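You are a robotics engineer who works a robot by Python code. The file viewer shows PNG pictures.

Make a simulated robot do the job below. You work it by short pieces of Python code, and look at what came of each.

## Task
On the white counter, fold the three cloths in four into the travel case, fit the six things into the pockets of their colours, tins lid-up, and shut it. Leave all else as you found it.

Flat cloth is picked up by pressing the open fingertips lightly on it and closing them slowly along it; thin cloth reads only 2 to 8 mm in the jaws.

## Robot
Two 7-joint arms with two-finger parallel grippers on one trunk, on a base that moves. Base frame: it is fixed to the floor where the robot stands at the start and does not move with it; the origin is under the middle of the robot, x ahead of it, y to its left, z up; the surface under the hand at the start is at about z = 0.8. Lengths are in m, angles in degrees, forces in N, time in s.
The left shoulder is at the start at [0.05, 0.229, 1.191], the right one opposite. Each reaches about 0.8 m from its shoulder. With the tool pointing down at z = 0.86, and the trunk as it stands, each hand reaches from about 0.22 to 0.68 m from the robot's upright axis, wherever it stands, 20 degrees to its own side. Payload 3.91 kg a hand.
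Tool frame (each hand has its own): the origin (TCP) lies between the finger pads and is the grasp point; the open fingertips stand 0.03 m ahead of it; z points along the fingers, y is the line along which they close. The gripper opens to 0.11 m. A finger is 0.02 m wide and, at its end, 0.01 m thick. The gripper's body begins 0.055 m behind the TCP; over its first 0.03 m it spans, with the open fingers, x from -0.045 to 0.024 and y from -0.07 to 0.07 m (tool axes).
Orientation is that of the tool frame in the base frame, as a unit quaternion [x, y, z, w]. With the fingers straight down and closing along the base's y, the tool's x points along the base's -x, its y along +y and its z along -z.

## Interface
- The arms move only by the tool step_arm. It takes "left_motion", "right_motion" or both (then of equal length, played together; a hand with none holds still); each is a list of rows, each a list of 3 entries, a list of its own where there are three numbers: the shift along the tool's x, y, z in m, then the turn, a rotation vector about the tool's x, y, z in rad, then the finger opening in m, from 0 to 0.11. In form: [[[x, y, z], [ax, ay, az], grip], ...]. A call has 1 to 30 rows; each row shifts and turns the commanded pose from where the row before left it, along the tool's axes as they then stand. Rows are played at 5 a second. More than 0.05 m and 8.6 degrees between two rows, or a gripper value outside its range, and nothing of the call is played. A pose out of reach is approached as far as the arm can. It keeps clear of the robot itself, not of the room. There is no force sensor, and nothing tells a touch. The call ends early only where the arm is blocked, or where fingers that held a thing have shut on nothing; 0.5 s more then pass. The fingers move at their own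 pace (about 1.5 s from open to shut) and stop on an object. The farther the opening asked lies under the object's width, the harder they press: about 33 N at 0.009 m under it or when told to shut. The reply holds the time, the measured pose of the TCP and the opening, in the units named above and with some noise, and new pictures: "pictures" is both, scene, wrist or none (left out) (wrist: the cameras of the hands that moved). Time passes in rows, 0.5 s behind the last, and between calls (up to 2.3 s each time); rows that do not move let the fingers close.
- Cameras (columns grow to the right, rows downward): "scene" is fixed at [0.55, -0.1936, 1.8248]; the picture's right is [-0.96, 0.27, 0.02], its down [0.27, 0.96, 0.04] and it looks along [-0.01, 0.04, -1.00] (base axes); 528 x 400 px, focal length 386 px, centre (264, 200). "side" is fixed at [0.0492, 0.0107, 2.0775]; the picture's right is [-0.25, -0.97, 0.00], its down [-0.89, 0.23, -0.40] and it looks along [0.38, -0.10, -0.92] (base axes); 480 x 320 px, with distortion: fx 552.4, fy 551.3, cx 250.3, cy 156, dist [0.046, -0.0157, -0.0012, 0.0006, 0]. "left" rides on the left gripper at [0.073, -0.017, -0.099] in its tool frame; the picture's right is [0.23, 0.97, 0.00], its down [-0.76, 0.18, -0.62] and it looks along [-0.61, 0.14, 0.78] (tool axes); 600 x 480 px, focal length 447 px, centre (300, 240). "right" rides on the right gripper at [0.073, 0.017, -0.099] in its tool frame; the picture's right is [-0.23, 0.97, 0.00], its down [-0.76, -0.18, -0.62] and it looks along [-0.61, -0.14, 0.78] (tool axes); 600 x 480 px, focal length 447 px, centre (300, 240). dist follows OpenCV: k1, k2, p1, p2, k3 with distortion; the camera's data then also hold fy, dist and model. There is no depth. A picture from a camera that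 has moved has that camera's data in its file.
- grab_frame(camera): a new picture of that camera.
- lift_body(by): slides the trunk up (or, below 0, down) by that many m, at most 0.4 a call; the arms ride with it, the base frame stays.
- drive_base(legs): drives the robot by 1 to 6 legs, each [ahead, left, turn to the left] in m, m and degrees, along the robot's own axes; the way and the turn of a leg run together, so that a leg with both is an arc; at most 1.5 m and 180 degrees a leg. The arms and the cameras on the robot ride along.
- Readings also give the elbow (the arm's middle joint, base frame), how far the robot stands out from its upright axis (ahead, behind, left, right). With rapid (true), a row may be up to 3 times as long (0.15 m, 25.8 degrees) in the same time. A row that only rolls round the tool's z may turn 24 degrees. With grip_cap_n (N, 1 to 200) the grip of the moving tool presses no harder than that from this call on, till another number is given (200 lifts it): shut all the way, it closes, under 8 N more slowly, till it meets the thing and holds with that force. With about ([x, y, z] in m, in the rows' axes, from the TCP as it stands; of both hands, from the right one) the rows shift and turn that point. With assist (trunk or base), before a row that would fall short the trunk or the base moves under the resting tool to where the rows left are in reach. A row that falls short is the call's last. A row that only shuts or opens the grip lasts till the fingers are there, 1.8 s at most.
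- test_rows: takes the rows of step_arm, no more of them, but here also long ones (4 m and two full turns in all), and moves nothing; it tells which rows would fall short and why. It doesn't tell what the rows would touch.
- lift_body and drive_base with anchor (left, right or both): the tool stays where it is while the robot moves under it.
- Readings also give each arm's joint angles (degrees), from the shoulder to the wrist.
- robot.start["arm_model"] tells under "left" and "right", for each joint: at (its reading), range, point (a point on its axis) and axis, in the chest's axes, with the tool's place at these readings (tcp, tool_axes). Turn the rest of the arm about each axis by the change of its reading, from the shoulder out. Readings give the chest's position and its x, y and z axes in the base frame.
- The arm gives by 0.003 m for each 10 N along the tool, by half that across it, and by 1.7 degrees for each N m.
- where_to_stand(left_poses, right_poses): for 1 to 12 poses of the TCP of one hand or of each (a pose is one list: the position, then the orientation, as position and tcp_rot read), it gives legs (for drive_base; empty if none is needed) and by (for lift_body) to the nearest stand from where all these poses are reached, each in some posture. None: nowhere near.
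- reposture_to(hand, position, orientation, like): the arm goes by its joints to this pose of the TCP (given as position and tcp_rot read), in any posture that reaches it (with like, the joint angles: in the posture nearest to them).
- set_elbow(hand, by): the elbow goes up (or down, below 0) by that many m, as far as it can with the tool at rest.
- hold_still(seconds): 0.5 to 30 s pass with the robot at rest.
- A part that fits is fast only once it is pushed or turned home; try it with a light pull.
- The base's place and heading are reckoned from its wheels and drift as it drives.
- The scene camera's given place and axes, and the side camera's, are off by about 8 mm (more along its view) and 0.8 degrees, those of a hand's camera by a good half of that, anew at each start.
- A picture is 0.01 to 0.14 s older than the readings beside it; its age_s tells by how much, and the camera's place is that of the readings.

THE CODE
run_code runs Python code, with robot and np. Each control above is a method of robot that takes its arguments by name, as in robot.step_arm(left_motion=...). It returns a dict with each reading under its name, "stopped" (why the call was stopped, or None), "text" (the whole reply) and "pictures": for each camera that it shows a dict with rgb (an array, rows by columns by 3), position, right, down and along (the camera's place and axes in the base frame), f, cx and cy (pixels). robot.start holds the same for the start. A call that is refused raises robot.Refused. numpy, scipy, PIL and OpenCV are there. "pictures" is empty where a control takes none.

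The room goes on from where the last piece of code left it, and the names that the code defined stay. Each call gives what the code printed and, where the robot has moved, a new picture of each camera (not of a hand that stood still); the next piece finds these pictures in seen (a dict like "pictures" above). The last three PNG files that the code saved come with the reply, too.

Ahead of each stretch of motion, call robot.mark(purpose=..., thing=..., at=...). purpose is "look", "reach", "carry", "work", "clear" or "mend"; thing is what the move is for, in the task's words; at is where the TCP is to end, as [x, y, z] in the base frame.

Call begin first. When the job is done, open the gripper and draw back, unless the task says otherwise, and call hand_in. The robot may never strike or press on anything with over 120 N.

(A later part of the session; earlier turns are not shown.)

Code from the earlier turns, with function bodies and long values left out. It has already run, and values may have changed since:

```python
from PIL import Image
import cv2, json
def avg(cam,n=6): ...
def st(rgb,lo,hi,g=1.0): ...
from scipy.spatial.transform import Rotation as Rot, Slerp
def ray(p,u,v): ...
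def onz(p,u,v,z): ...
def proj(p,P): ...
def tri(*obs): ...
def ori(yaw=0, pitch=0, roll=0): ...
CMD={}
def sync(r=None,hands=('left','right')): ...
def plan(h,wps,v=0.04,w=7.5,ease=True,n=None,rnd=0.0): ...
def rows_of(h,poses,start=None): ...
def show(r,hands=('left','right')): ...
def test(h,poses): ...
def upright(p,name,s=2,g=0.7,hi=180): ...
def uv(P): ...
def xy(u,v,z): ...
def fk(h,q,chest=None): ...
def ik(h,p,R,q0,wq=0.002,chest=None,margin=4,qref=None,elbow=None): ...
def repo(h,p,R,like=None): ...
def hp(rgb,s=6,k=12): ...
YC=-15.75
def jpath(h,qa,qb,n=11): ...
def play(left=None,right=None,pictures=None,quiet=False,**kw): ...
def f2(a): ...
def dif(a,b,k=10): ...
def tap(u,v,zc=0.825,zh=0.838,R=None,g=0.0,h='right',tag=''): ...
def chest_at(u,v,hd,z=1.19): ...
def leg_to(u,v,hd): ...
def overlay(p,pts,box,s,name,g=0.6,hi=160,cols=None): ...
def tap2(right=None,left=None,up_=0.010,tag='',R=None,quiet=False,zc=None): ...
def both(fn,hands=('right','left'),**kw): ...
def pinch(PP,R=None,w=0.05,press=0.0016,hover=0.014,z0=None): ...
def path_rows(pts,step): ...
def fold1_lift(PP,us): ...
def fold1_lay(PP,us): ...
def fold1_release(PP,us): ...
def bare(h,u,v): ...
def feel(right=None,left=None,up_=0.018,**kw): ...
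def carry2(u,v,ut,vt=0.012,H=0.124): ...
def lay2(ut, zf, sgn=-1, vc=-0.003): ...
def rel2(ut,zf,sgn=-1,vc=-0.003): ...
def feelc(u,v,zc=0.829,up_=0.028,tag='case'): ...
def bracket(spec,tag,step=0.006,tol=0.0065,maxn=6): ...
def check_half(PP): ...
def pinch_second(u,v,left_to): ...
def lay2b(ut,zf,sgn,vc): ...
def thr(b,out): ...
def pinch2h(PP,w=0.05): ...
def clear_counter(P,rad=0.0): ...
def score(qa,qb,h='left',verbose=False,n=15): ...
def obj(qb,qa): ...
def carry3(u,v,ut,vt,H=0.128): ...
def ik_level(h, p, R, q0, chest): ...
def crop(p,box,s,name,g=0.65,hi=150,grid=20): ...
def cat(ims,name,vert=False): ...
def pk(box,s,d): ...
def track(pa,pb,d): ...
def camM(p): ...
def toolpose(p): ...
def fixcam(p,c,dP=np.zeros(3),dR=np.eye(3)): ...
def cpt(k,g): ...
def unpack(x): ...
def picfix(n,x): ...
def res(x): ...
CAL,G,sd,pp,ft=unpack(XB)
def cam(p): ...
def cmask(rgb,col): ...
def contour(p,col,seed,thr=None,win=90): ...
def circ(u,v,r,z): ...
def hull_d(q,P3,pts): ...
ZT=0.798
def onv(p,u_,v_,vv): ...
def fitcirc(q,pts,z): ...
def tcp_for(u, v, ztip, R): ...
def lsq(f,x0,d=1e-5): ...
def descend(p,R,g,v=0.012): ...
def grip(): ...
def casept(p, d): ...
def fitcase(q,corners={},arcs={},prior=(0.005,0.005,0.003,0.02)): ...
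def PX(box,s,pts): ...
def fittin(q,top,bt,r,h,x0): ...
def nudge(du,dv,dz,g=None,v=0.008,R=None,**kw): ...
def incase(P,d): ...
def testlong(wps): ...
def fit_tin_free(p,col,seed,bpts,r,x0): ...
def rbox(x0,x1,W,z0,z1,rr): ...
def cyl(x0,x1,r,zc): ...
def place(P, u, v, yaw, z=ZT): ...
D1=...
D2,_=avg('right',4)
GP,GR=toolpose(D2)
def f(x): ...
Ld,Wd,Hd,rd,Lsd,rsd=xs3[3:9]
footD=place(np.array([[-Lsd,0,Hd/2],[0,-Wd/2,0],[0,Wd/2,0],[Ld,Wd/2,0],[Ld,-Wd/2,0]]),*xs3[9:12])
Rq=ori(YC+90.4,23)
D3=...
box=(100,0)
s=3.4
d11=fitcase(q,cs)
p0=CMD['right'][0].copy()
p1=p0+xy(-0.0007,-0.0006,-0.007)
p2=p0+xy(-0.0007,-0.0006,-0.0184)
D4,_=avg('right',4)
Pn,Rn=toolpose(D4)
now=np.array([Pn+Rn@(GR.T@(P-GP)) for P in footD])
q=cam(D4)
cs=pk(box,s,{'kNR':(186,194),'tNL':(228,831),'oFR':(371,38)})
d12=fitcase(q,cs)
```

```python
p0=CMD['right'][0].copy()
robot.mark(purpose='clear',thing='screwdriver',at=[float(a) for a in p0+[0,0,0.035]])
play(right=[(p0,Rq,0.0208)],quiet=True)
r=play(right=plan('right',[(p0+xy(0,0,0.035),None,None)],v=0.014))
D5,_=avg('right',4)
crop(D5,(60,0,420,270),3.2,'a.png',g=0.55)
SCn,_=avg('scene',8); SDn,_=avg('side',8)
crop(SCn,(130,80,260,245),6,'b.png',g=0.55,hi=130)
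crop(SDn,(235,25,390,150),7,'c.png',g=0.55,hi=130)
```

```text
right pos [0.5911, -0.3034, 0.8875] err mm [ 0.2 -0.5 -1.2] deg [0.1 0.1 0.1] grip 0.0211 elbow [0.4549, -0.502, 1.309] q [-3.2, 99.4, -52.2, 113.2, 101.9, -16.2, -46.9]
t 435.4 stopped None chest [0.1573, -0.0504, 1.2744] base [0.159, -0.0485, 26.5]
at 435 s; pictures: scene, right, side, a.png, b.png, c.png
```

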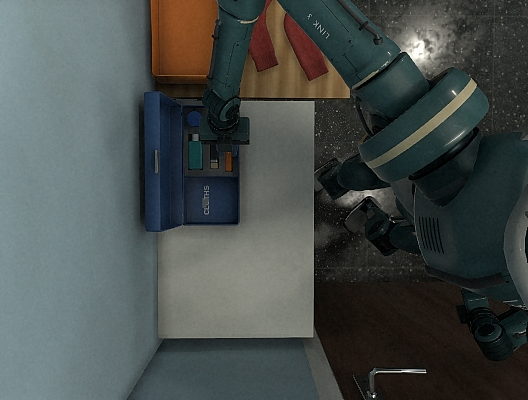

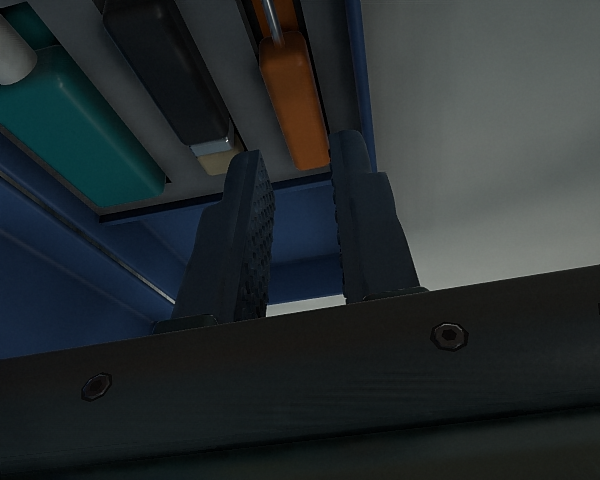

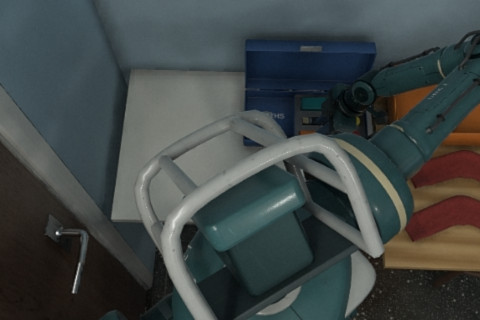

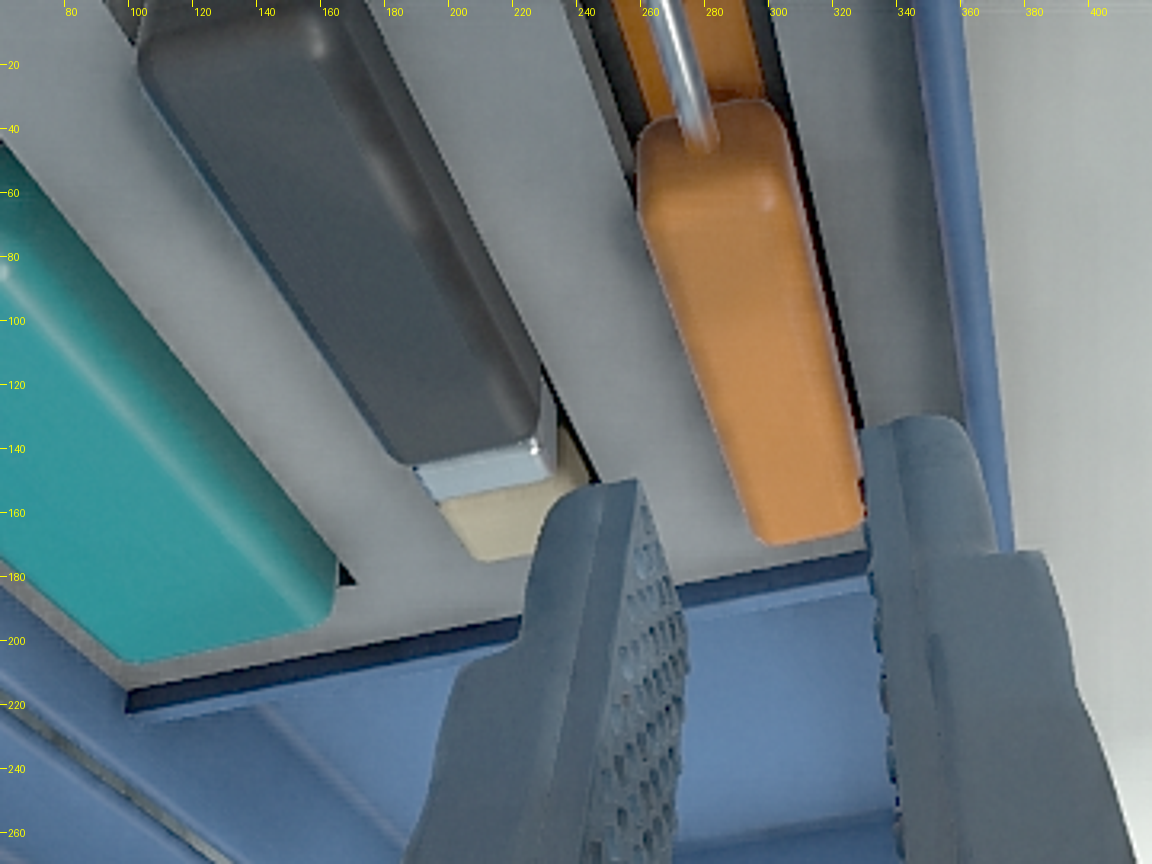

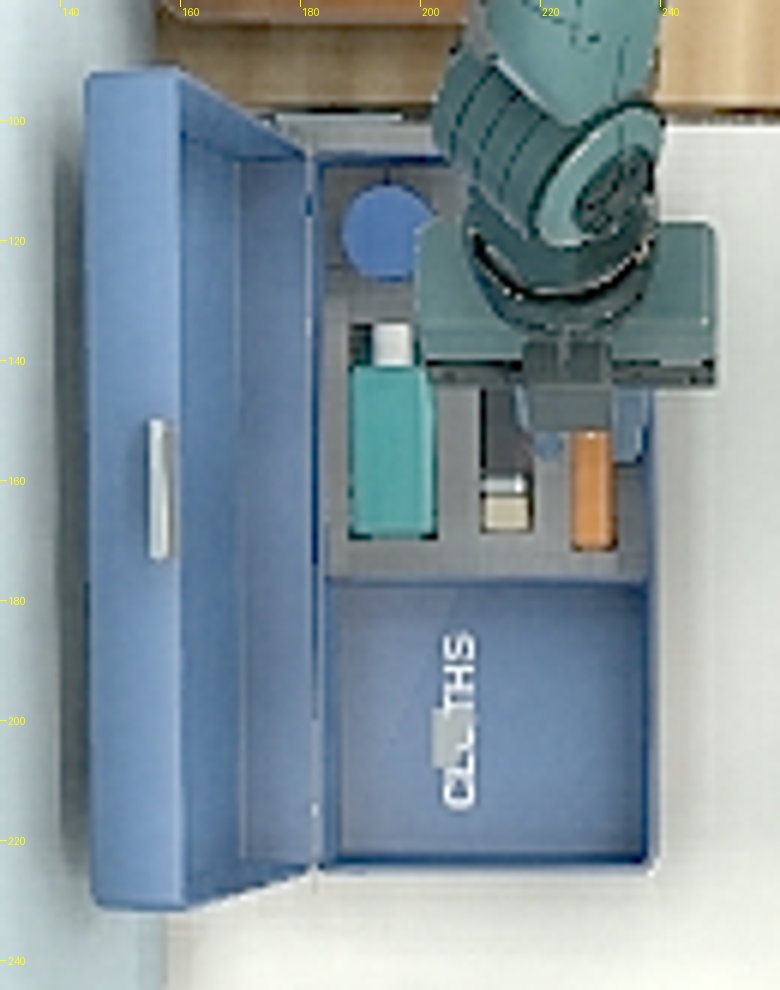

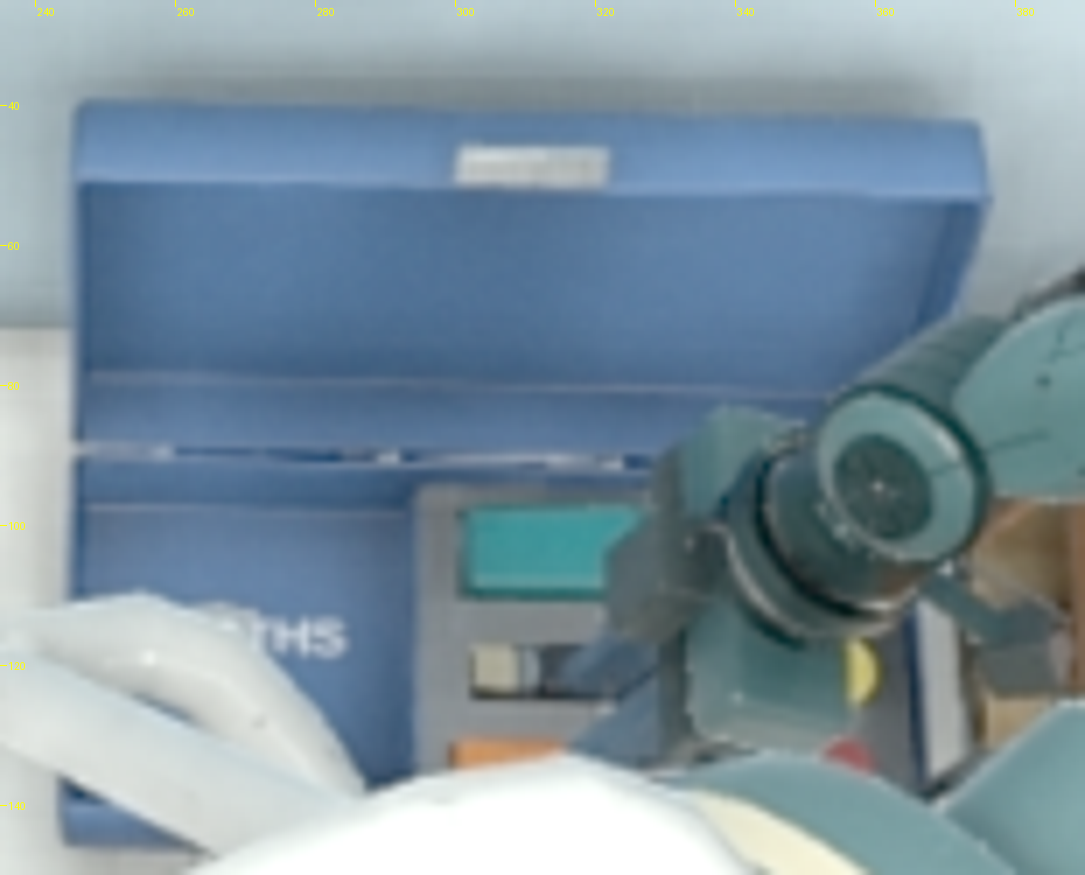

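```python
q=cam(D5); box=(60,0); s=3.2
h5=PX(box,s,[(637,190),(638,215),(680,330),(720,445),(748,525),(768,544),(810,538),(850,527),(863,510),(845,420),(820,290),(795,170),(775,108),(745,100),(660,119),(642,135)])
def f(x):
    u,v,yaw,z,tl=x
    return hull_d(q,place(rbox(0,Ld,Wd,0,Hd,rd)@Rot.from_euler('y',tl).as_matrix().T,u,v,yaw,z),h5)
x,e=lsq(f,np.array([0.653,-0.137,np.pi/2,0.812,0])); print('screwdriver',x,np.degrees(x[[2,4]]),e)
VH=xy(0,1,0)-xy(0,0,0)
def Rl(phi): return Rot.from_rotvec(-np.radians(phi)*VH).as_matrix()@ori(YC+90.4,0)
HG=np.array([0.775,0.832]); LL=0.150; LD=0.034
def lidpts(th):
    t=np.radians(th); er=np.array([-np.cos(t),np.sin(t)]); en=np.array([np.sin(t),np.cos(t)]); A=HG+LL*er; return A,A+LD*en,er,en
def fork(th,phi,d,gap_far,gap_near,v=-0.04):
    """tips d beyond the middle of the lid's edge; returns TCP, R, opening"""
    A,B,er,en=lidpts(th); p=np.radians(phi); f_=np.array([np.sin(p),-np.cos(p)]); c_=np.array([np.cos(p),np.sin(p)]); M=(A+B)/2
    al=np.radians(phi-(90-th))
    far=(B-M)@c_ if al>=0 else LD/2/np.cos(al)+d*np.tan(-al)
    near=min((A-M)@c_,(A-0.004*er-M)@c_)
    far+=gap_far; near-=gap_near; T=M+d*f_+(far+near)/2*c_
    R=Rl(phi); return tcp_for(T[0],v,T[1],R),R,far-near
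for phe in (45,50,55):
    arc=[fork(th,np.interp(th,[8,95],[phe,22]),0.018,0.002,0.004) for th in np.linspace(95,8,12)]
    hov=(arc[0][0]-arc[0][1]@[0,0,0.04],arc[0][1])
    print(phe,[round(a[2],3) for a in arc]); testlong([(tcp_for(0.70,-0.08,0.96,Rl(10)),Rl(10)),hov]+[(a[0],a[1]) for a in arc]+[(tcp_for(0.60,-0.05,0.90,Rl(35)),Rl(35)),(tcp_for(0.645,-0.09,0.86,Rl(15)),Rl(15))])
```

```text
screwdriver [ 0.6523 -0.1394  1.565   0.8142  0.0158] [89.6663  0.9031] 0.39066658440722246
45 [np.float64(0.038), np.float64(0.039), np.float64(0.04), np.float64(0.04), np.float64(0.04), np.float64(0.041), np.float64(0.043), np.float64(0.044), np.float64(0.046), np.float64(0.049), np.float64(0.051), np.float64(0.054)]
every row is in reach
50 [np.float64(0.038), np.float64(0.039), np.float64(0.04), np.float64(0.04), np.float64(0.04), np.float64(0.04), np.float64(0.042), np.float64(0.043), np.float64(0.045), np.float64(0.047), np.float64(0.049), np.float64(0.052)]
every row is in reach
55 [np.float64(0.038), np.float64(0.039), np.float64(0.04), np.float64(0.04), np.float64(0.04), np.float64(0.04), np.float64(0.041), np.float64(0.042), np.float64(0.044), np.float64(0.046), np.float64(0.047), np.float64(0.049)]
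every row is in reach
at 435 s; pictures: scene, side
```

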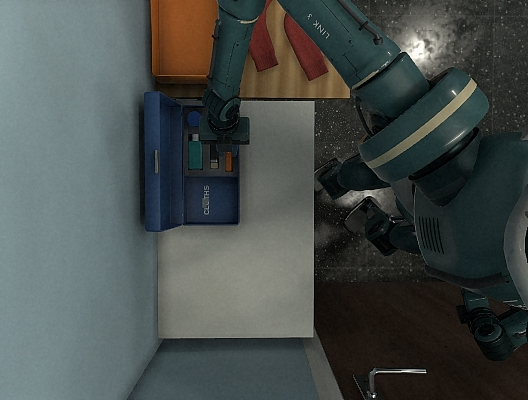

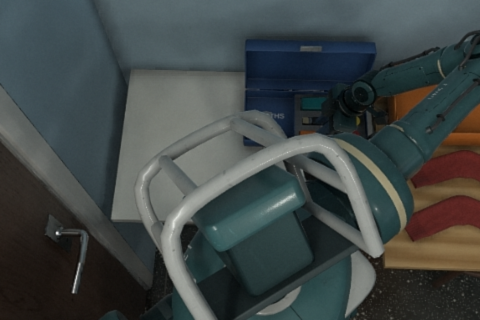

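```python
D5,_=avg('right',10); q=cam(D5)
crop(D5,(235,0,345,185),5.5,'a.png',g=0.55)
d13=fitcase(q,{'tNL':PX((60,0),3.2,[(356,585)])[0]},prior=(0.0025,0.003,0.0003,0.0001))
print(uv(onz(q,*PX((60,0),3.2,[(356,585)])[0],0.8199)), 'D3',uv(onz(cam(D3),169.7,211.5,0.8199)),'D4',uv(onz(cam(D4),100+228/3.4,831/3.4,0.8199)))
for z,tl in ((0.8115,0),(0.812,0),(0.8127,0.014),(0.8135,0.025),(0.815,0)):
    x,e=lsq(lambda x:f(np.r_[x,z,tl]),np.array([0.653,-0.137,np.pi/2])); print(z,tl,x,np.degrees(x[2]),round(e,2))
print('at release',[uv(P).round(4) for P in now])
```

```text
case shift mm [ 2.5 -0.1  0. ] yaw -0.0 rms 0.41
[ 0.721  -0.0777  0.8199] D3 [ 0.7203 -0.0781  0.8199] D4 [ 0.7207 -0.0783  0.8199]
0.8115 0 [ 0.6527 -0.1373  1.5676] 89.81796556499124 0.57
0.812 0 [ 0.6526 -0.1377  1.5672] 89.79494327095225 0.47
0.8127 0.014 [ 0.6526 -0.1381  1.5665] 89.75423376048565 0.61
0.8135 0.025 [ 0.6525 -0.1387  1.5656] 89.70178554125924 0.7
0.815 0 [ 0.6522 -0.1402  1.5646] 89.64297760290548 0.9
at release [array([ 0.6537, -0.1757,  0.8232]), array([ 0.6615, -0.1377,  0.8155]), array([ 0.645 , -0.138 ,  0.8155]), array([ 0.6442, -0.076 ,  0.8155]), array([ 0.6606, -0.0758,  0.8156])]
at 435 s; pictures: a.png
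```

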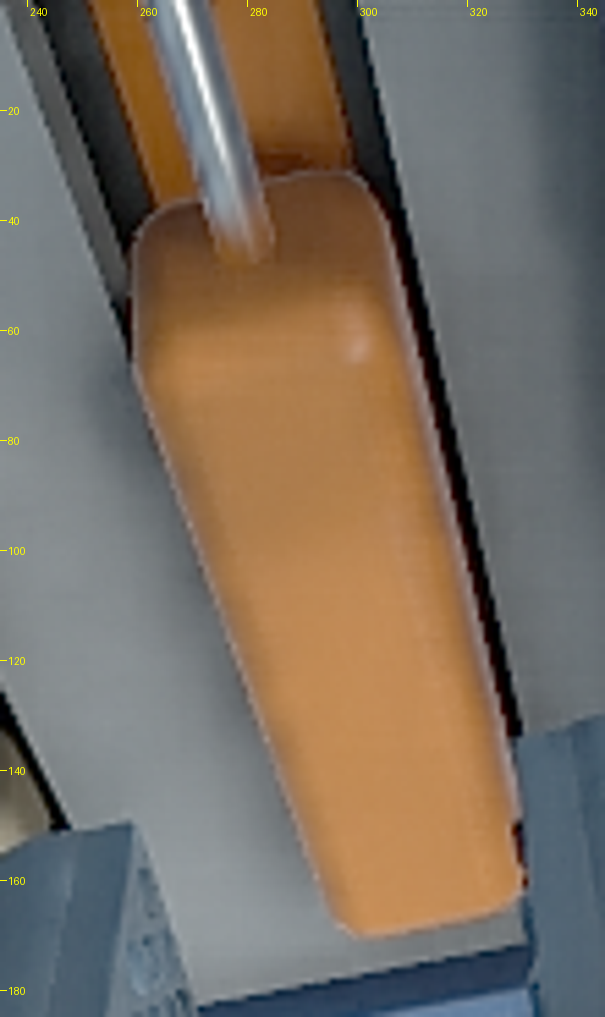

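```python
arc=[fork(th,np.interp(th,[8,95],[50,22]),0.018,0.002,0.004) for th in np.linspace(95,8,12)]
Rh=arc[0][1]; hov=arc[0][0]-Rh@np.array([0,0,0.05]); print(uv(hov+Rh@[0,0,0.03]))
poses=plan('right',[(tcp_for(0.69,-0.08,0.965,Rl(12)),Rl(12),0.04),(hov+xy(-0.03,0,0.008),Rl(20),0.046),(hov,Rh,0.046)],v=0.035,rnd=1.0)
t=test('right',poses); print([uv(p+R@[0,0,0.03]).round(3) for p,R,g in poses])
if t['text'].startswith('every row'):
    robot.mark(purpose='reach',thing='lid of the travel case',at=[float(a) for a in arc[0][0]])
    r=play(right=poses)
    E1,_=avg('right',6)
    crop(E1,(0,0,600,380),2,'a.png',g=0.55)
    SCn,_=avg('scene',8); crop(SCn,(130,80,260,245),6,'b.png',g=0.55,hi=130)
```

```text
[ 0.7913 -0.04    1.0089]
every row is in reach
[array([ 0.655, -0.115,  0.873]), array([ 0.664, -0.106,  0.896]), array([ 0.675, -0.095,  0.924]), array([ 0.687, -0.085,  0.95 ]), array([ 0.704, -0.073,  0.973]), array([ 0.727, -0.059,  0.992]), array([ 0.753, -0.047,  1.006]), array([ 0.777, -0.04 ,  1.012]), array([ 0.791, -0.04 ,  1.009])]
right pos [0.7403, -0.2511, 1.035] err mm [ 0.4 -0.9 -1.7] deg [ 0.  -0.2  0.1] grip 0.0451 elbow [0.485, -0.466, 1.1768] q [20.9, 70.2, -21.3, 112.4, 52.5, -89.9, -21.0]
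t 437.6 stopped None chest [0.1572, -0.0503, 1.2744] base [0.159, -0.0485, 26.5]
at 438 s; pictures: scene, right, side, a.png, b.png
```

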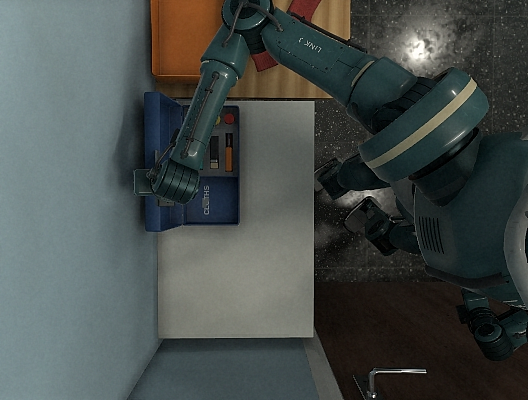

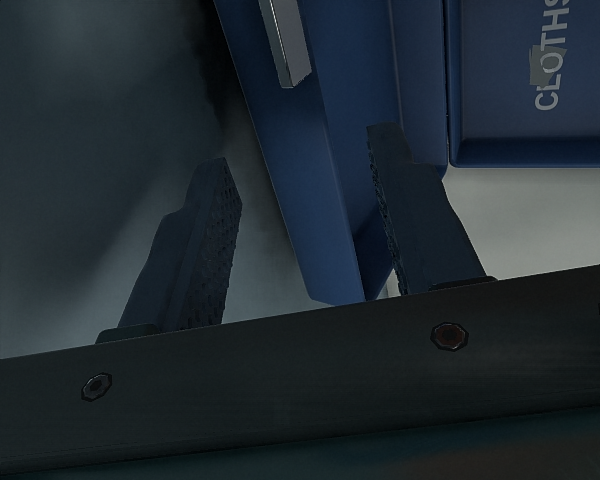

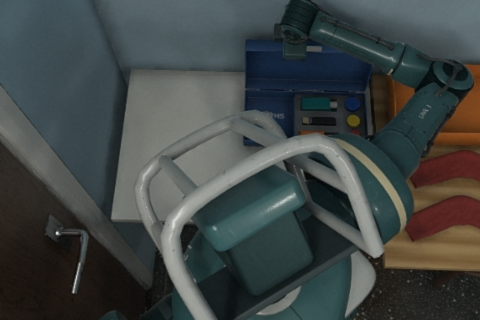

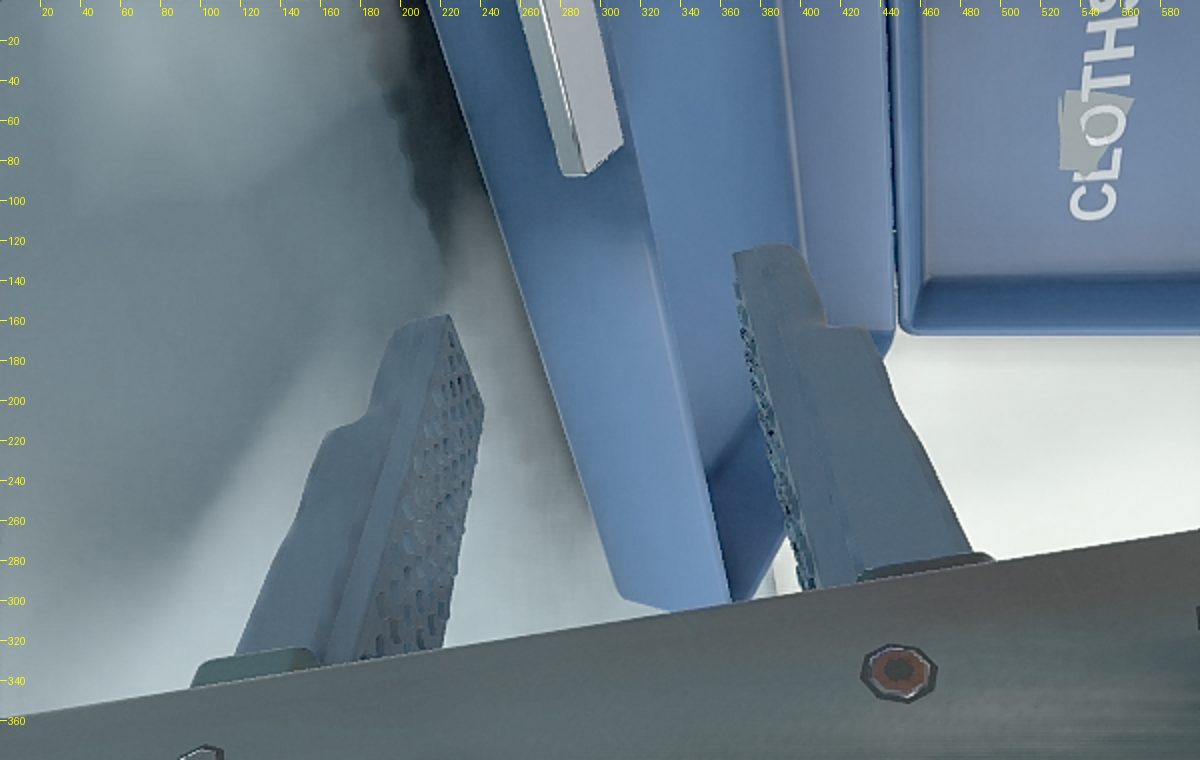

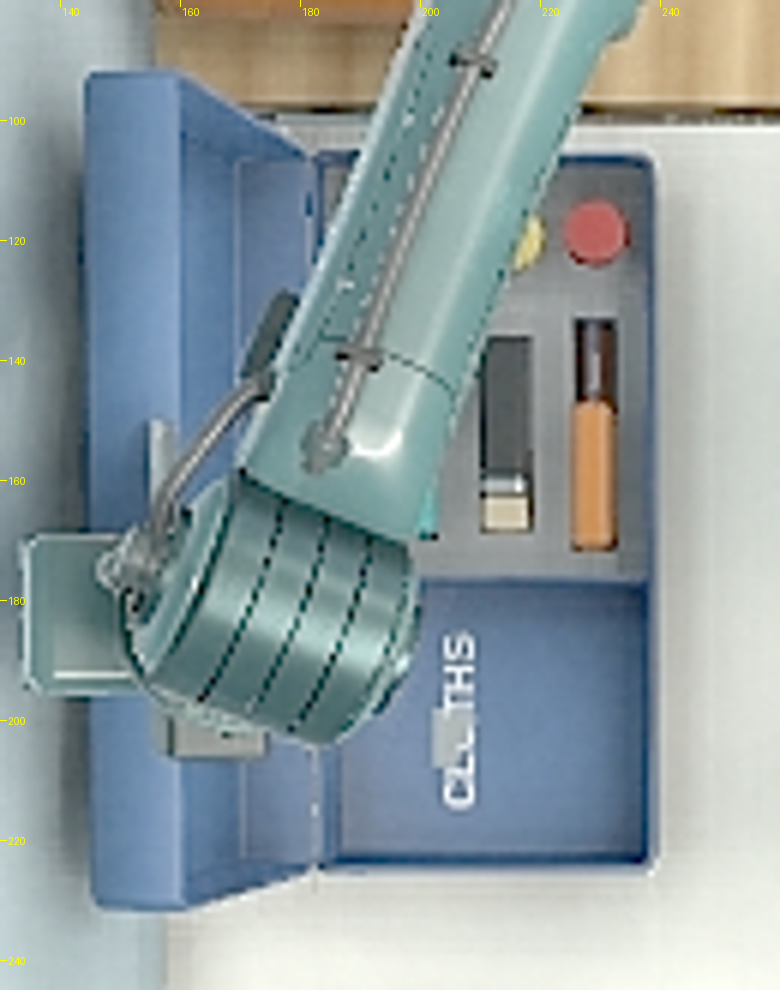

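```python
q=cam(E1)
def onv(q,x,y,v):
    a=uv(onz(q,x,y,0.9)); b=uv(onz(q,x,y,0.8)); t=(v-a[1])/(b[1]-a[1]); return a+t*(b-a)
print('base left rim',[uv(onz(q,*a,0.8315)).round(4) for a in [(470,167),(590,167.5)]],'base back outer',[uv(onz(q,*a,0.8315)).round(4) for a in [(444.5,20),(449,150)]])
vl=uv(onz(q,470,167,0.8315))[1]
print('lid corner',onv(q,310,299,vl).round(4),onv(q,333,305,vl).round(4))
for z in (0.972,0.976,0.98,0.984):
    print(z,'B',[uv(onz(q,*a,z))[:2].round(4) for a in [(214,0),(263,152),(309,295)]],'A',[uv(onz(q,*a,z+0.002))[:2].round(4) for a in [(306,0),(335,150),(364,297)]])
print('latch',[uv(onz(q,*a,0.982)).round(4) for a in [(311,71)]],[onv(q,*a,uv(onz(q,311,71,0.982))[1]).round(4) for a in [(292,87),(281,87)]])
print('counter back edge etc');
crop(E1,(230,0,400,120),6,'a.png',g=0.55); crop(E1,(280,200,480,320),6,'b.png',g=0.55)
```

```text
base left rim [array([0.7561, 0.0682, 0.8315]), array([0.6835, 0.0678, 0.8315])] base back outer [array([ 0.7718, -0.0323,  0.8315]), array([0.7702, 0.0544, 0.8315])]
lid corner [0.8275 0.0682 0.9717] [0.8129 0.0682 0.9736]
0.972 B [array([ 0.8298, -0.0881]), array([ 0.8287, -0.0269]), array([0.8272, 0.0645])] A [array([ 0.7943, -0.0839]), array([ 0.7942, -0.0288]), array([0.7937, 0.0576])]
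0.976 B [array([ 0.8271, -0.0888]), array([ 0.8261, -0.0292]), array([0.8246, 0.0597])] A [array([ 0.7926, -0.0847]), array([ 0.7925, -0.0311]), array([0.792, 0.053])]
0.98 B [array([ 0.8245, -0.0895]), array([ 0.8234, -0.0316]), array([0.822, 0.055])] A [array([ 0.7908, -0.0855]), array([ 0.7907, -0.0334]), array([0.7903, 0.0483])]
0.984 B [array([ 0.8218, -0.0902]), array([ 0.8208, -0.0339]), array([0.8194, 0.0502])] A [array([ 0.7891, -0.0864]), array([ 0.789 , -0.0357]), array([0.7886, 0.0437])]
latch [array([ 0.7939, -0.0638,  0.982 ])] [array([ 0.7959, -0.0638,  0.9947]), array([ 0.8001, -0.0638,  0.994 ])]
counter back edge etc
at 438 s; pictures: a.png, b.png
```

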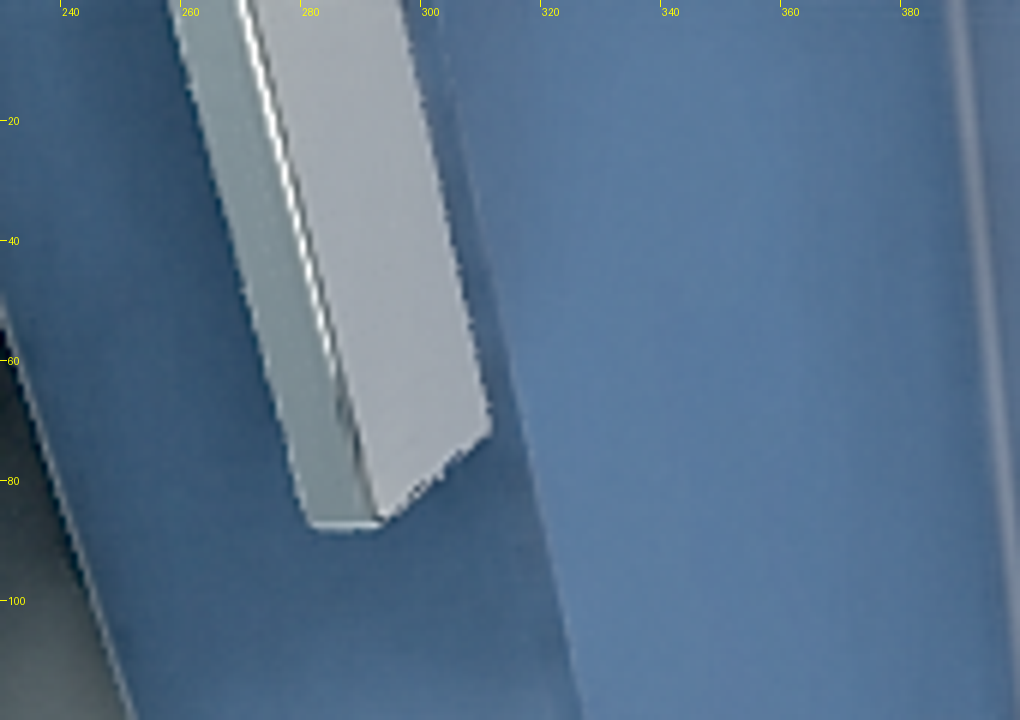

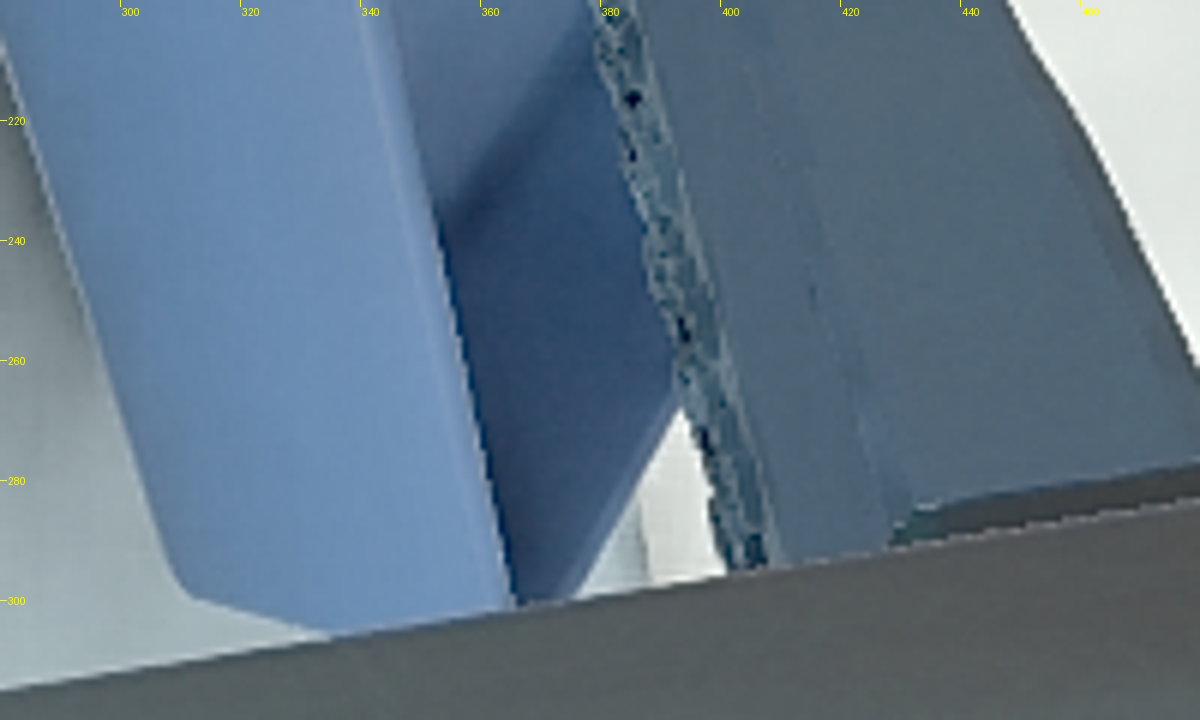

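```python
def ray2(q,pts):
    C=uv(q['position'])[:2]; D=[uv(onz(q,*a,0.6))[:2]-C for a in pts]; D=[d/np.linalg.norm(d) for d in D]; print(np.degrees([np.arctan2(d[1],d[0]) for d in D]).round(2)); return C,np.mean(D,0)
crop(SCn,(110,310,200,400),10,'a.png',g=0.7,hi=120)
C1,E_1=ray2(cam(D1),[(437,122),(460,200),(483,280)])
C2,E_2=ray2(cam(D2),[(452,172),(485,280)])
print(C1,C2,uv(onz(cam(D2),421,249,ZT)))
print('scene counter corner',uv(onz(SCn,159.5,338.5,ZT)))
```

```text
[22.01 21.85 21.64]
[22.64 22.48]
[0.6208 0.3212] [0.6287 0.3213] [0.839  0.3811 0.798 ]
scene counter corner [0.8439 0.3723 0.798 ]
at 438 s; pictures: a.png
```

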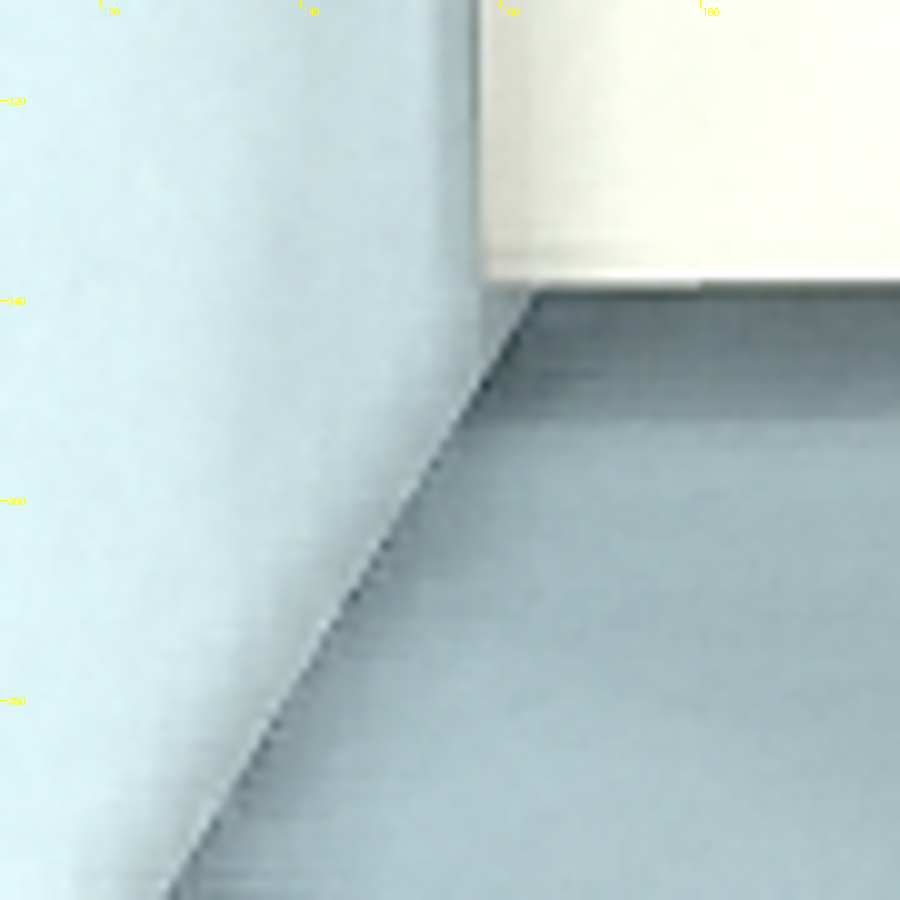

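```python
off=np.array([0.839,0.3811])-uv(onz(SCn,158.3,338.5,ZT))[:2]; print(off)
P=[uv(onz(SCn,*a,ZT))[:2]+off for a in PX((110,310),10,[(535,292),(350,590),(165,895)])]
Es=P[2]-P[0]; Es/=np.linalg.norm(Es)
for C,E in ((C1,E_1),(C2,E_2)):
    t=np.linalg.solve(np.c_[E,-Es],P[0]-C); print('corner',C+t[0]*E)
HG=np.array([0.7725,0.832]); LL=0.1475; LD=0.036
a0=fork(98,20,0.017,0.003,0.005); T=a0[0]+a0[1]@[0,0,0.03]
for sg in (1,-1): print(uv(T+a0[1]@[0,sg*(a0[2]/2+0.0103),0]).round(4),uv(T+a0[1]@[0,sg*0.06,-0.085]).round(4))
print(a0[2])
```

```text
[-0.0081  0.0088]
corner [0.8414 0.4096]
corner [0.8415 0.4098]
[ 0.7856 -0.0402  0.9483] [ 0.7294 -0.0404  1.0183]
[ 0.8441 -0.0398  0.9696] [ 0.8422 -0.0396  1.0593]
0.04166399959406486
at 438 s; pictures: none, as the robot has not moved
```

```python
LD=0.035
def fork2(th,phi,d,gap_far,w=0.045,v=-0.04,gn=0.005):
    A,B,er,en=lidpts(th); p=np.radians(phi); f_=np.array([np.sin(p),-np.cos(p)]); c_=np.array([np.cos(p),np.sin(p)]); M=(A+B)/2
    al=np.radians(phi-(90-th))
    far=((B-M)@c_ if al>=0 else LD/2/np.cos(al)+d*np.tan(-al))+gap_far
    near=min((A-M)@c_,(A-0.004*er-M)@c_)-gn
    w=max(w,far-near); T=M+d*f_+(far-w/2)*c_
    R=Rl(phi); return tcp_for(T[0],v,T[1],R),R,w
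print(lidpts(98)[:2])
a0=fork2(98,35,0.018,0.0015); T=a0[0]+a0[1]@[0,0,0.03]
for sg in (1,-1): print(uv(T+a0[1]@[0,sg*(a0[2]/2+0.0103),0]).round(4),uv(T+a0[1]@[0,sg*0.06,-0.085]).round(4))
g0=CMD['right'][2]
poses=plan('right',[(a0[0]-a0[1]@[0,0,0.022],a0[1],g0),(a0[0]+xy(-0.0005,0,0.001),a0[1],g0)],v=0.012,w=5,rnd=0.6)
arc=[fork2(th,np.interp(th,[9,85],[50,35]),0.018,0.0) for th in np.linspace(98,9,19)[1:]]
print([round(float(a[2]),3) for a in arc])
t=test('right',poses+arc)
print([uv(p+R@[0,-0.033,0.03]).round(3) for p,R,g in poses])
if t['text'].startswith('every row'):
    r=play(right=poses)
    E2,_=avg('right',6)
    crop(E2,(100,0,500,330),3,'a.png',g=0.55)
```

```text
(array([0.793 , 0.9781]), array([0.8277, 0.9732]))
[ 0.7871 -0.0402  0.9374] [ 0.7161 -0.0404  0.9914]
[ 0.8408 -0.0398  0.975 ] [ 0.8144 -0.0396  1.0602]
[0.045, 0.045, 0.045, 0.045, 0.045, 0.045, 0.045, 0.045, 0.045, 0.045, 0.045, 0.045, 0.045, 0.045, 0.046, 0.048, 0.049, 0.051]
every row is in reach
[array([ 0.823, -0.04 ,  1.018]), array([ 0.824, -0.04 ,  1.011]), array([ 0.826, -0.04 ,  1.003]), array([ 0.828, -0.04 ,  0.996]), array([ 0.833, -0.04 ,  0.987]), array([ 0.838, -0.04 ,  0.98 ]), array([ 0.84 , -0.04 ,  0.976])]
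right pos [0.7565, -0.2559, 0.9839] err mm [ 1.  -1.3  2.1] deg [ 0.8 -0.2  0.1] grip 0.0458 elbow [0.4719, -0.4671, 1.1589] q [13.0, 68.3, -26.1, 112.6, 31.1, -77.9, -12.9]
t 439.4 stopped None chest [0.1569, -0.0502, 1.2746] base [0.159, -0.0485, 26.5]
at 439 s; pictures: scene, right, side, a.png
```

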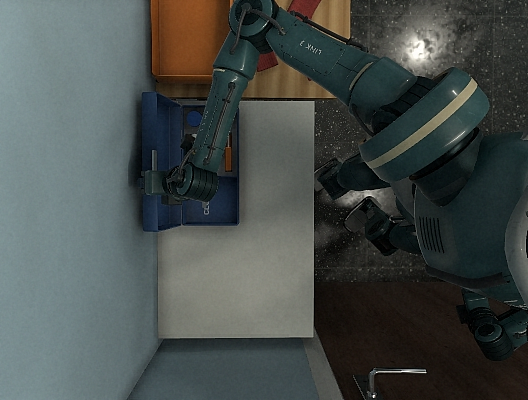

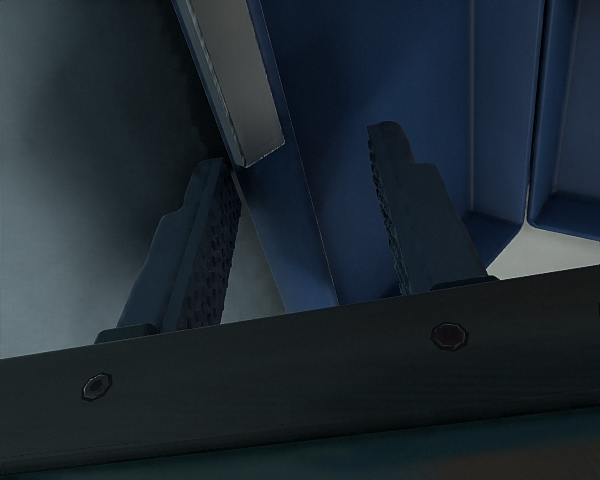

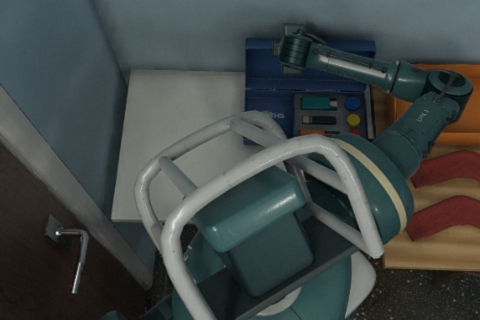

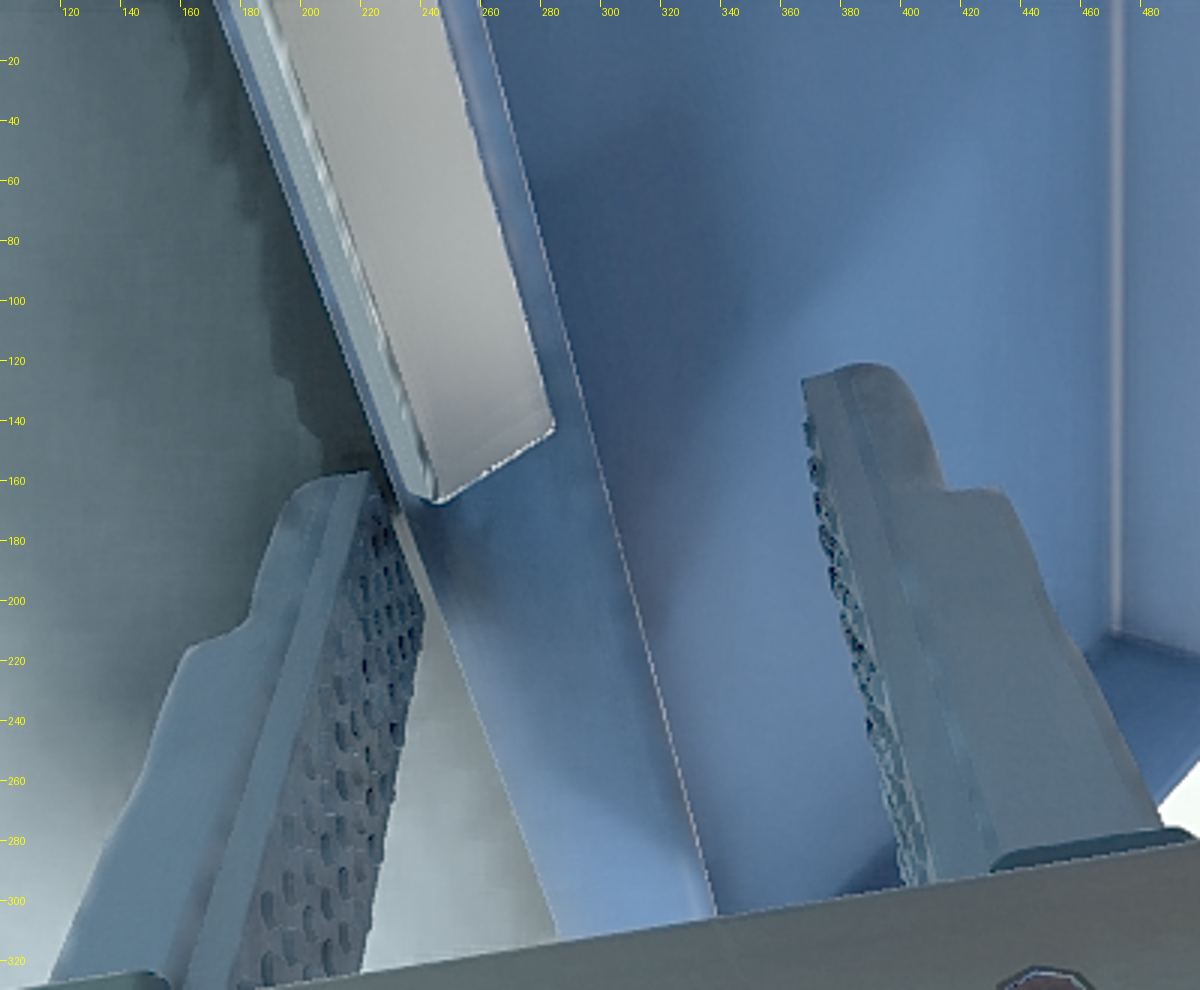

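```python
SC2,rr_=avg('scene',8)
a=crop(SCn,(130,80,260,245),4.5,None,g=0.55,hi=130); b=crop(SC2,(130,80,260,245),4.5,None,g=0.55,hi=130)
im=Image.new('RGB',(a.width*2,a.height)); im.paste(a,(0,0)); im.paste(b,(a.width,0)); im.save('a.png')
q=cam(E2); Pn,Rn=toolpose(E2)
print('cmd tips',uv(CMD['right'][0]+CMD['right'][1]@[0,0,0.03]).round(4),'now',uv(Pn+Rn@[0,0,0.03]).round(4),'lean',np.degrees(np.arccos(-Rn[2,2])))
for sg in (1,-1): print('tip inner/outer',uv(Pn+Rn@[0,sg*0.0229,0.03]).round(4),uv(Pn+Rn@[0,sg*0.0332,0.03]).round(4))
E=lambda pts:PX((100,0),3,pts)
for z in (0.968,0.972,0.976,0.98):
    print(z,'B',[uv(onz(q,*a,z))[:2].round(4) for a in E([(213,0),(400,505),(557,935)])],'A',[uv(onz(q,*a,z+0.002))[:2].round(4) for a in E([(481,0),(602,480),(716,912)])])
print('base back',[uv(onz(q,*a,0.8315)).round(4) for a in [(544,10),(528,205)]],'left',uv(onz(q,580,236,0.8315)).round(4))
def tri(qs,ps):
    A_=np.zeros((3,3));b_=np.zeros(3)
    for q_,p_ in zip(qs,ps):
        d=onz(q_,*p_,0.5)-q_['position']; d/=np.linalg.norm(d); M_=np.eye(3)-np.outer(d,d); A_+=M_; b_+=M_@q_['position']
    X=np.linalg.solve(A_,b_); return uv(X).round(4),[ (proj(q_,X[None])[0]-p_).round(1) for q_,p_ in zip(qs,ps)]
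print('latch root',tri([cam(E1),q],[(311.7,71.5),E([(555,430)])[0]]),'latch tip',tri([cam(E1),q],[(293.7,87),E([(440,503)])[0]]))
crop(E2,(180,120,300,240),8,'b.png',g=0.55)
```

```text
cmd tips [ 0.8135 -0.04    0.9572] now [ 0.8164 -0.0412  0.96  ] lean 35.79505960336297
tip inner/outer [ 0.7978 -0.0414  0.9466] [ 0.7895 -0.0414  0.9406]
tip inner/outer [ 0.835  -0.0411  0.9734] [ 0.8433 -0.041   0.9794]
0.968 B [array([ 0.8405, -0.0965]), array([ 0.8399, -0.0424]), array([0.8395, 0.0334])] A [array([ 0.8064, -0.0947]), array([ 0.8063, -0.0518]), array([0.8053, 0.0104])]
0.972 B [array([ 0.8354, -0.0973]), array([ 0.8348, -0.0456]), array([0.8344, 0.0268])] A [array([ 0.8027, -0.0956]), array([ 0.8026, -0.0547]), array([0.8017, 0.0047])]
0.976 B [array([ 0.8303, -0.0981]), array([ 0.8297, -0.0489]), array([0.8294, 0.0201])] A [array([ 0.7991, -0.0965]), array([ 0.799 , -0.0576]), array([ 0.7981, -0.0011])]
0.98 B [array([ 0.8252, -0.0989]), array([ 0.8247, -0.0521]), array([0.8243, 0.0134])] A [array([ 0.7955, -0.0974]), array([ 0.7954, -0.0605]), array([ 0.7945, -0.0069])]
base back [array([ 0.7748, -0.0487,  0.8315]), array([0.772 , 0.0541, 0.8315])] left [0.7442 0.0689 0.8315]
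latch root (array([ 0.7913, -0.0679,  0.9894]), [array([-3.5, -4.8]), array([4.5, 7. ])]) latch tip (array([ 0.793 , -0.068 ,  1.0008]), [array([-4.1, -5.5]), array([5.3, 8. ])])
at 439 s; pictures: a.png, b.png
```

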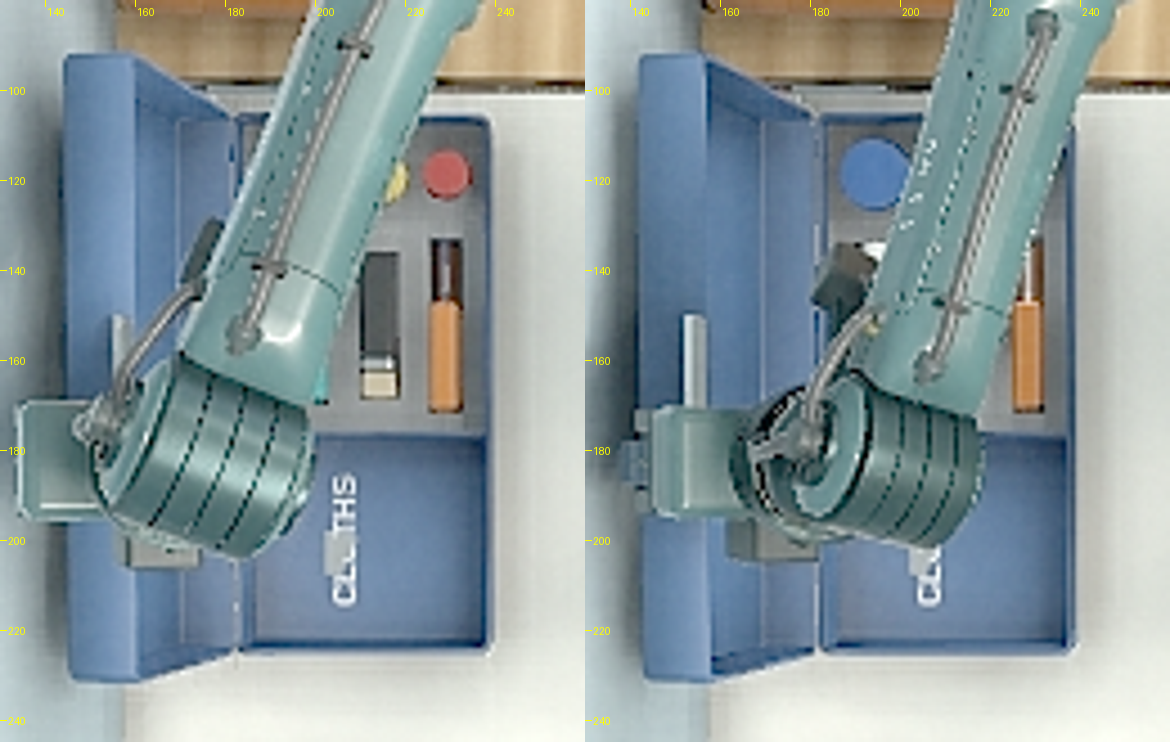

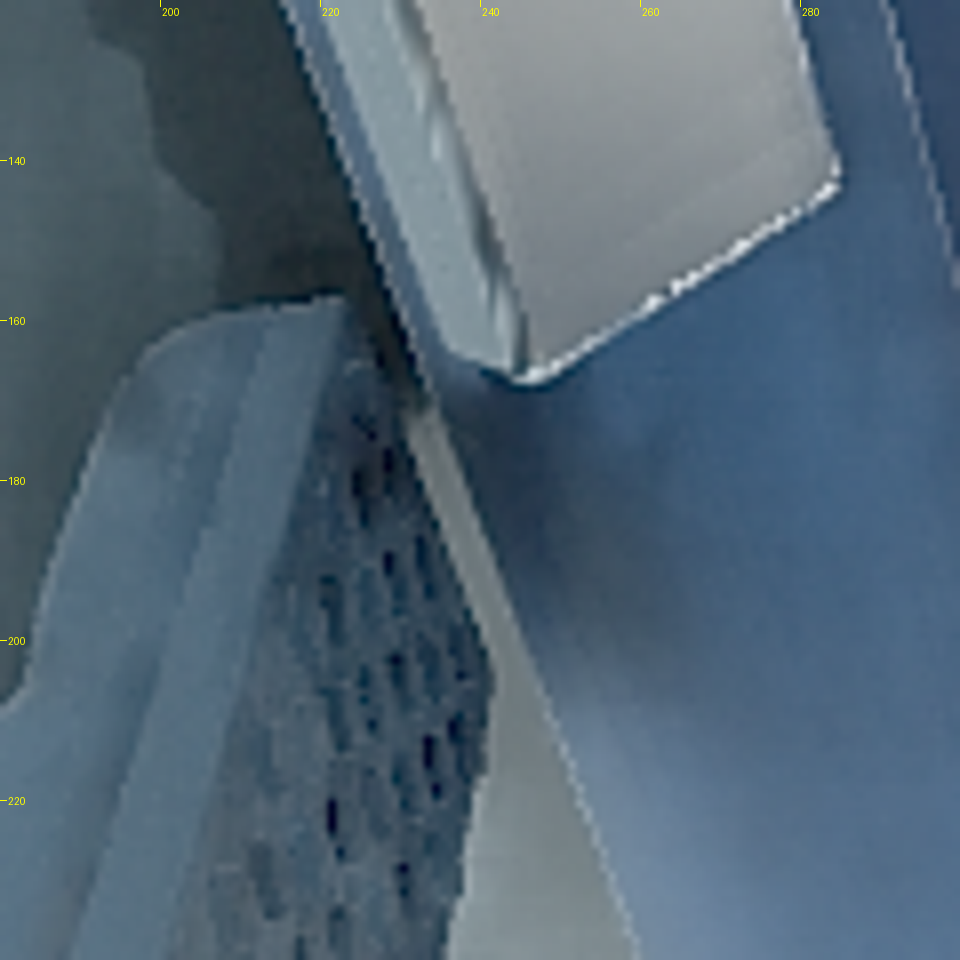

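```python
SD2,_=avg('side',8)
a=crop(SDn,(235,25,390,155),3.8,None,g=0.55,hi=130); b=crop(SD2,(235,25,390,155),3.8,None,g=0.55,hi=130)
im=Image.new('RGB',(a.width*2,a.height)); im.paste(a,(0,0)); im.paste(b,(a.width,0)); im.save('a.png')
def shift(p1,p2,box):
    A_=p1['rgb'][box[1]:box[3],box[0]:box[2]].astype(np.float32).mean(2); B_=p2['rgb'][box[1]-3:box[3]+3,box[0]-3:box[2]+3].astype(np.float32).mean(2)
    k=10; Ab=cv2.resize(A_,None,fx=k,fy=k,interpolation=cv2.INTER_CUBIC); Bb=cv2.resize(B_,None,fx=k,fy=k,interpolation=cv2.INTER_CUBIC)
    m=cv2.matchTemplate(Bb,Ab,cv2.TM_CCOEFF_NORMED); y,x=np.unravel_index(m.argmax(),m.shape); return (x/k-3,y/k-3,round(float(m.max()),3))
print('side: case front-left',shift(SDn,SD2,(238,138,252,150)),'label',shift(SDn,SD2,(272,110,288,120)),'hinge left',shift(SDn,SD2,(240,84,262,100)),'lid top left',shift(SDn,SD2,(240,34,262,56)),'lid top right',shift(SDn,SD2,(366,37,382,56)))
print('scene: case front-left',shift(SCn,SC2,(226,214,246,231)),'back-left',shift(SCn,SC2,(178,216,194,231)),'lid top left',shift(SCn,SC2,(140,220,165,237)),'counter corner',shift(SCn,SC2,(305,328,322,345)))
print(rr_['text'][:900])
```

```text
side: case front-left (np.float64(-0.2999999999999998), np.float64(0.10000000000000009), 0.939) label (np.float64(0.0), np.float64(-0.2999999999999998), 0.961) hinge left (np.float64(0.0), np.float64(-0.10000000000000009), 0.985) lid top left (np.float64(0.20000000000000018), np.float64(-1.9), 0.979) lid top right (np.float64(-0.6000000000000001), np.float64(-2.2), 0.985)
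scene: case front-left (np.float64(-0.6000000000000001), np.float64(0.10000000000000009), 0.983) back-left (np.float64(-0.6000000000000001), np.float64(0.0), 0.966) lid top left (np.float64(-2.4), np.float64(-0.10000000000000009), 0.96) counter corner (np.float64(0.0), np.float64(0.0), 1.0)
taken
at 439 s; pictures: a.png
```

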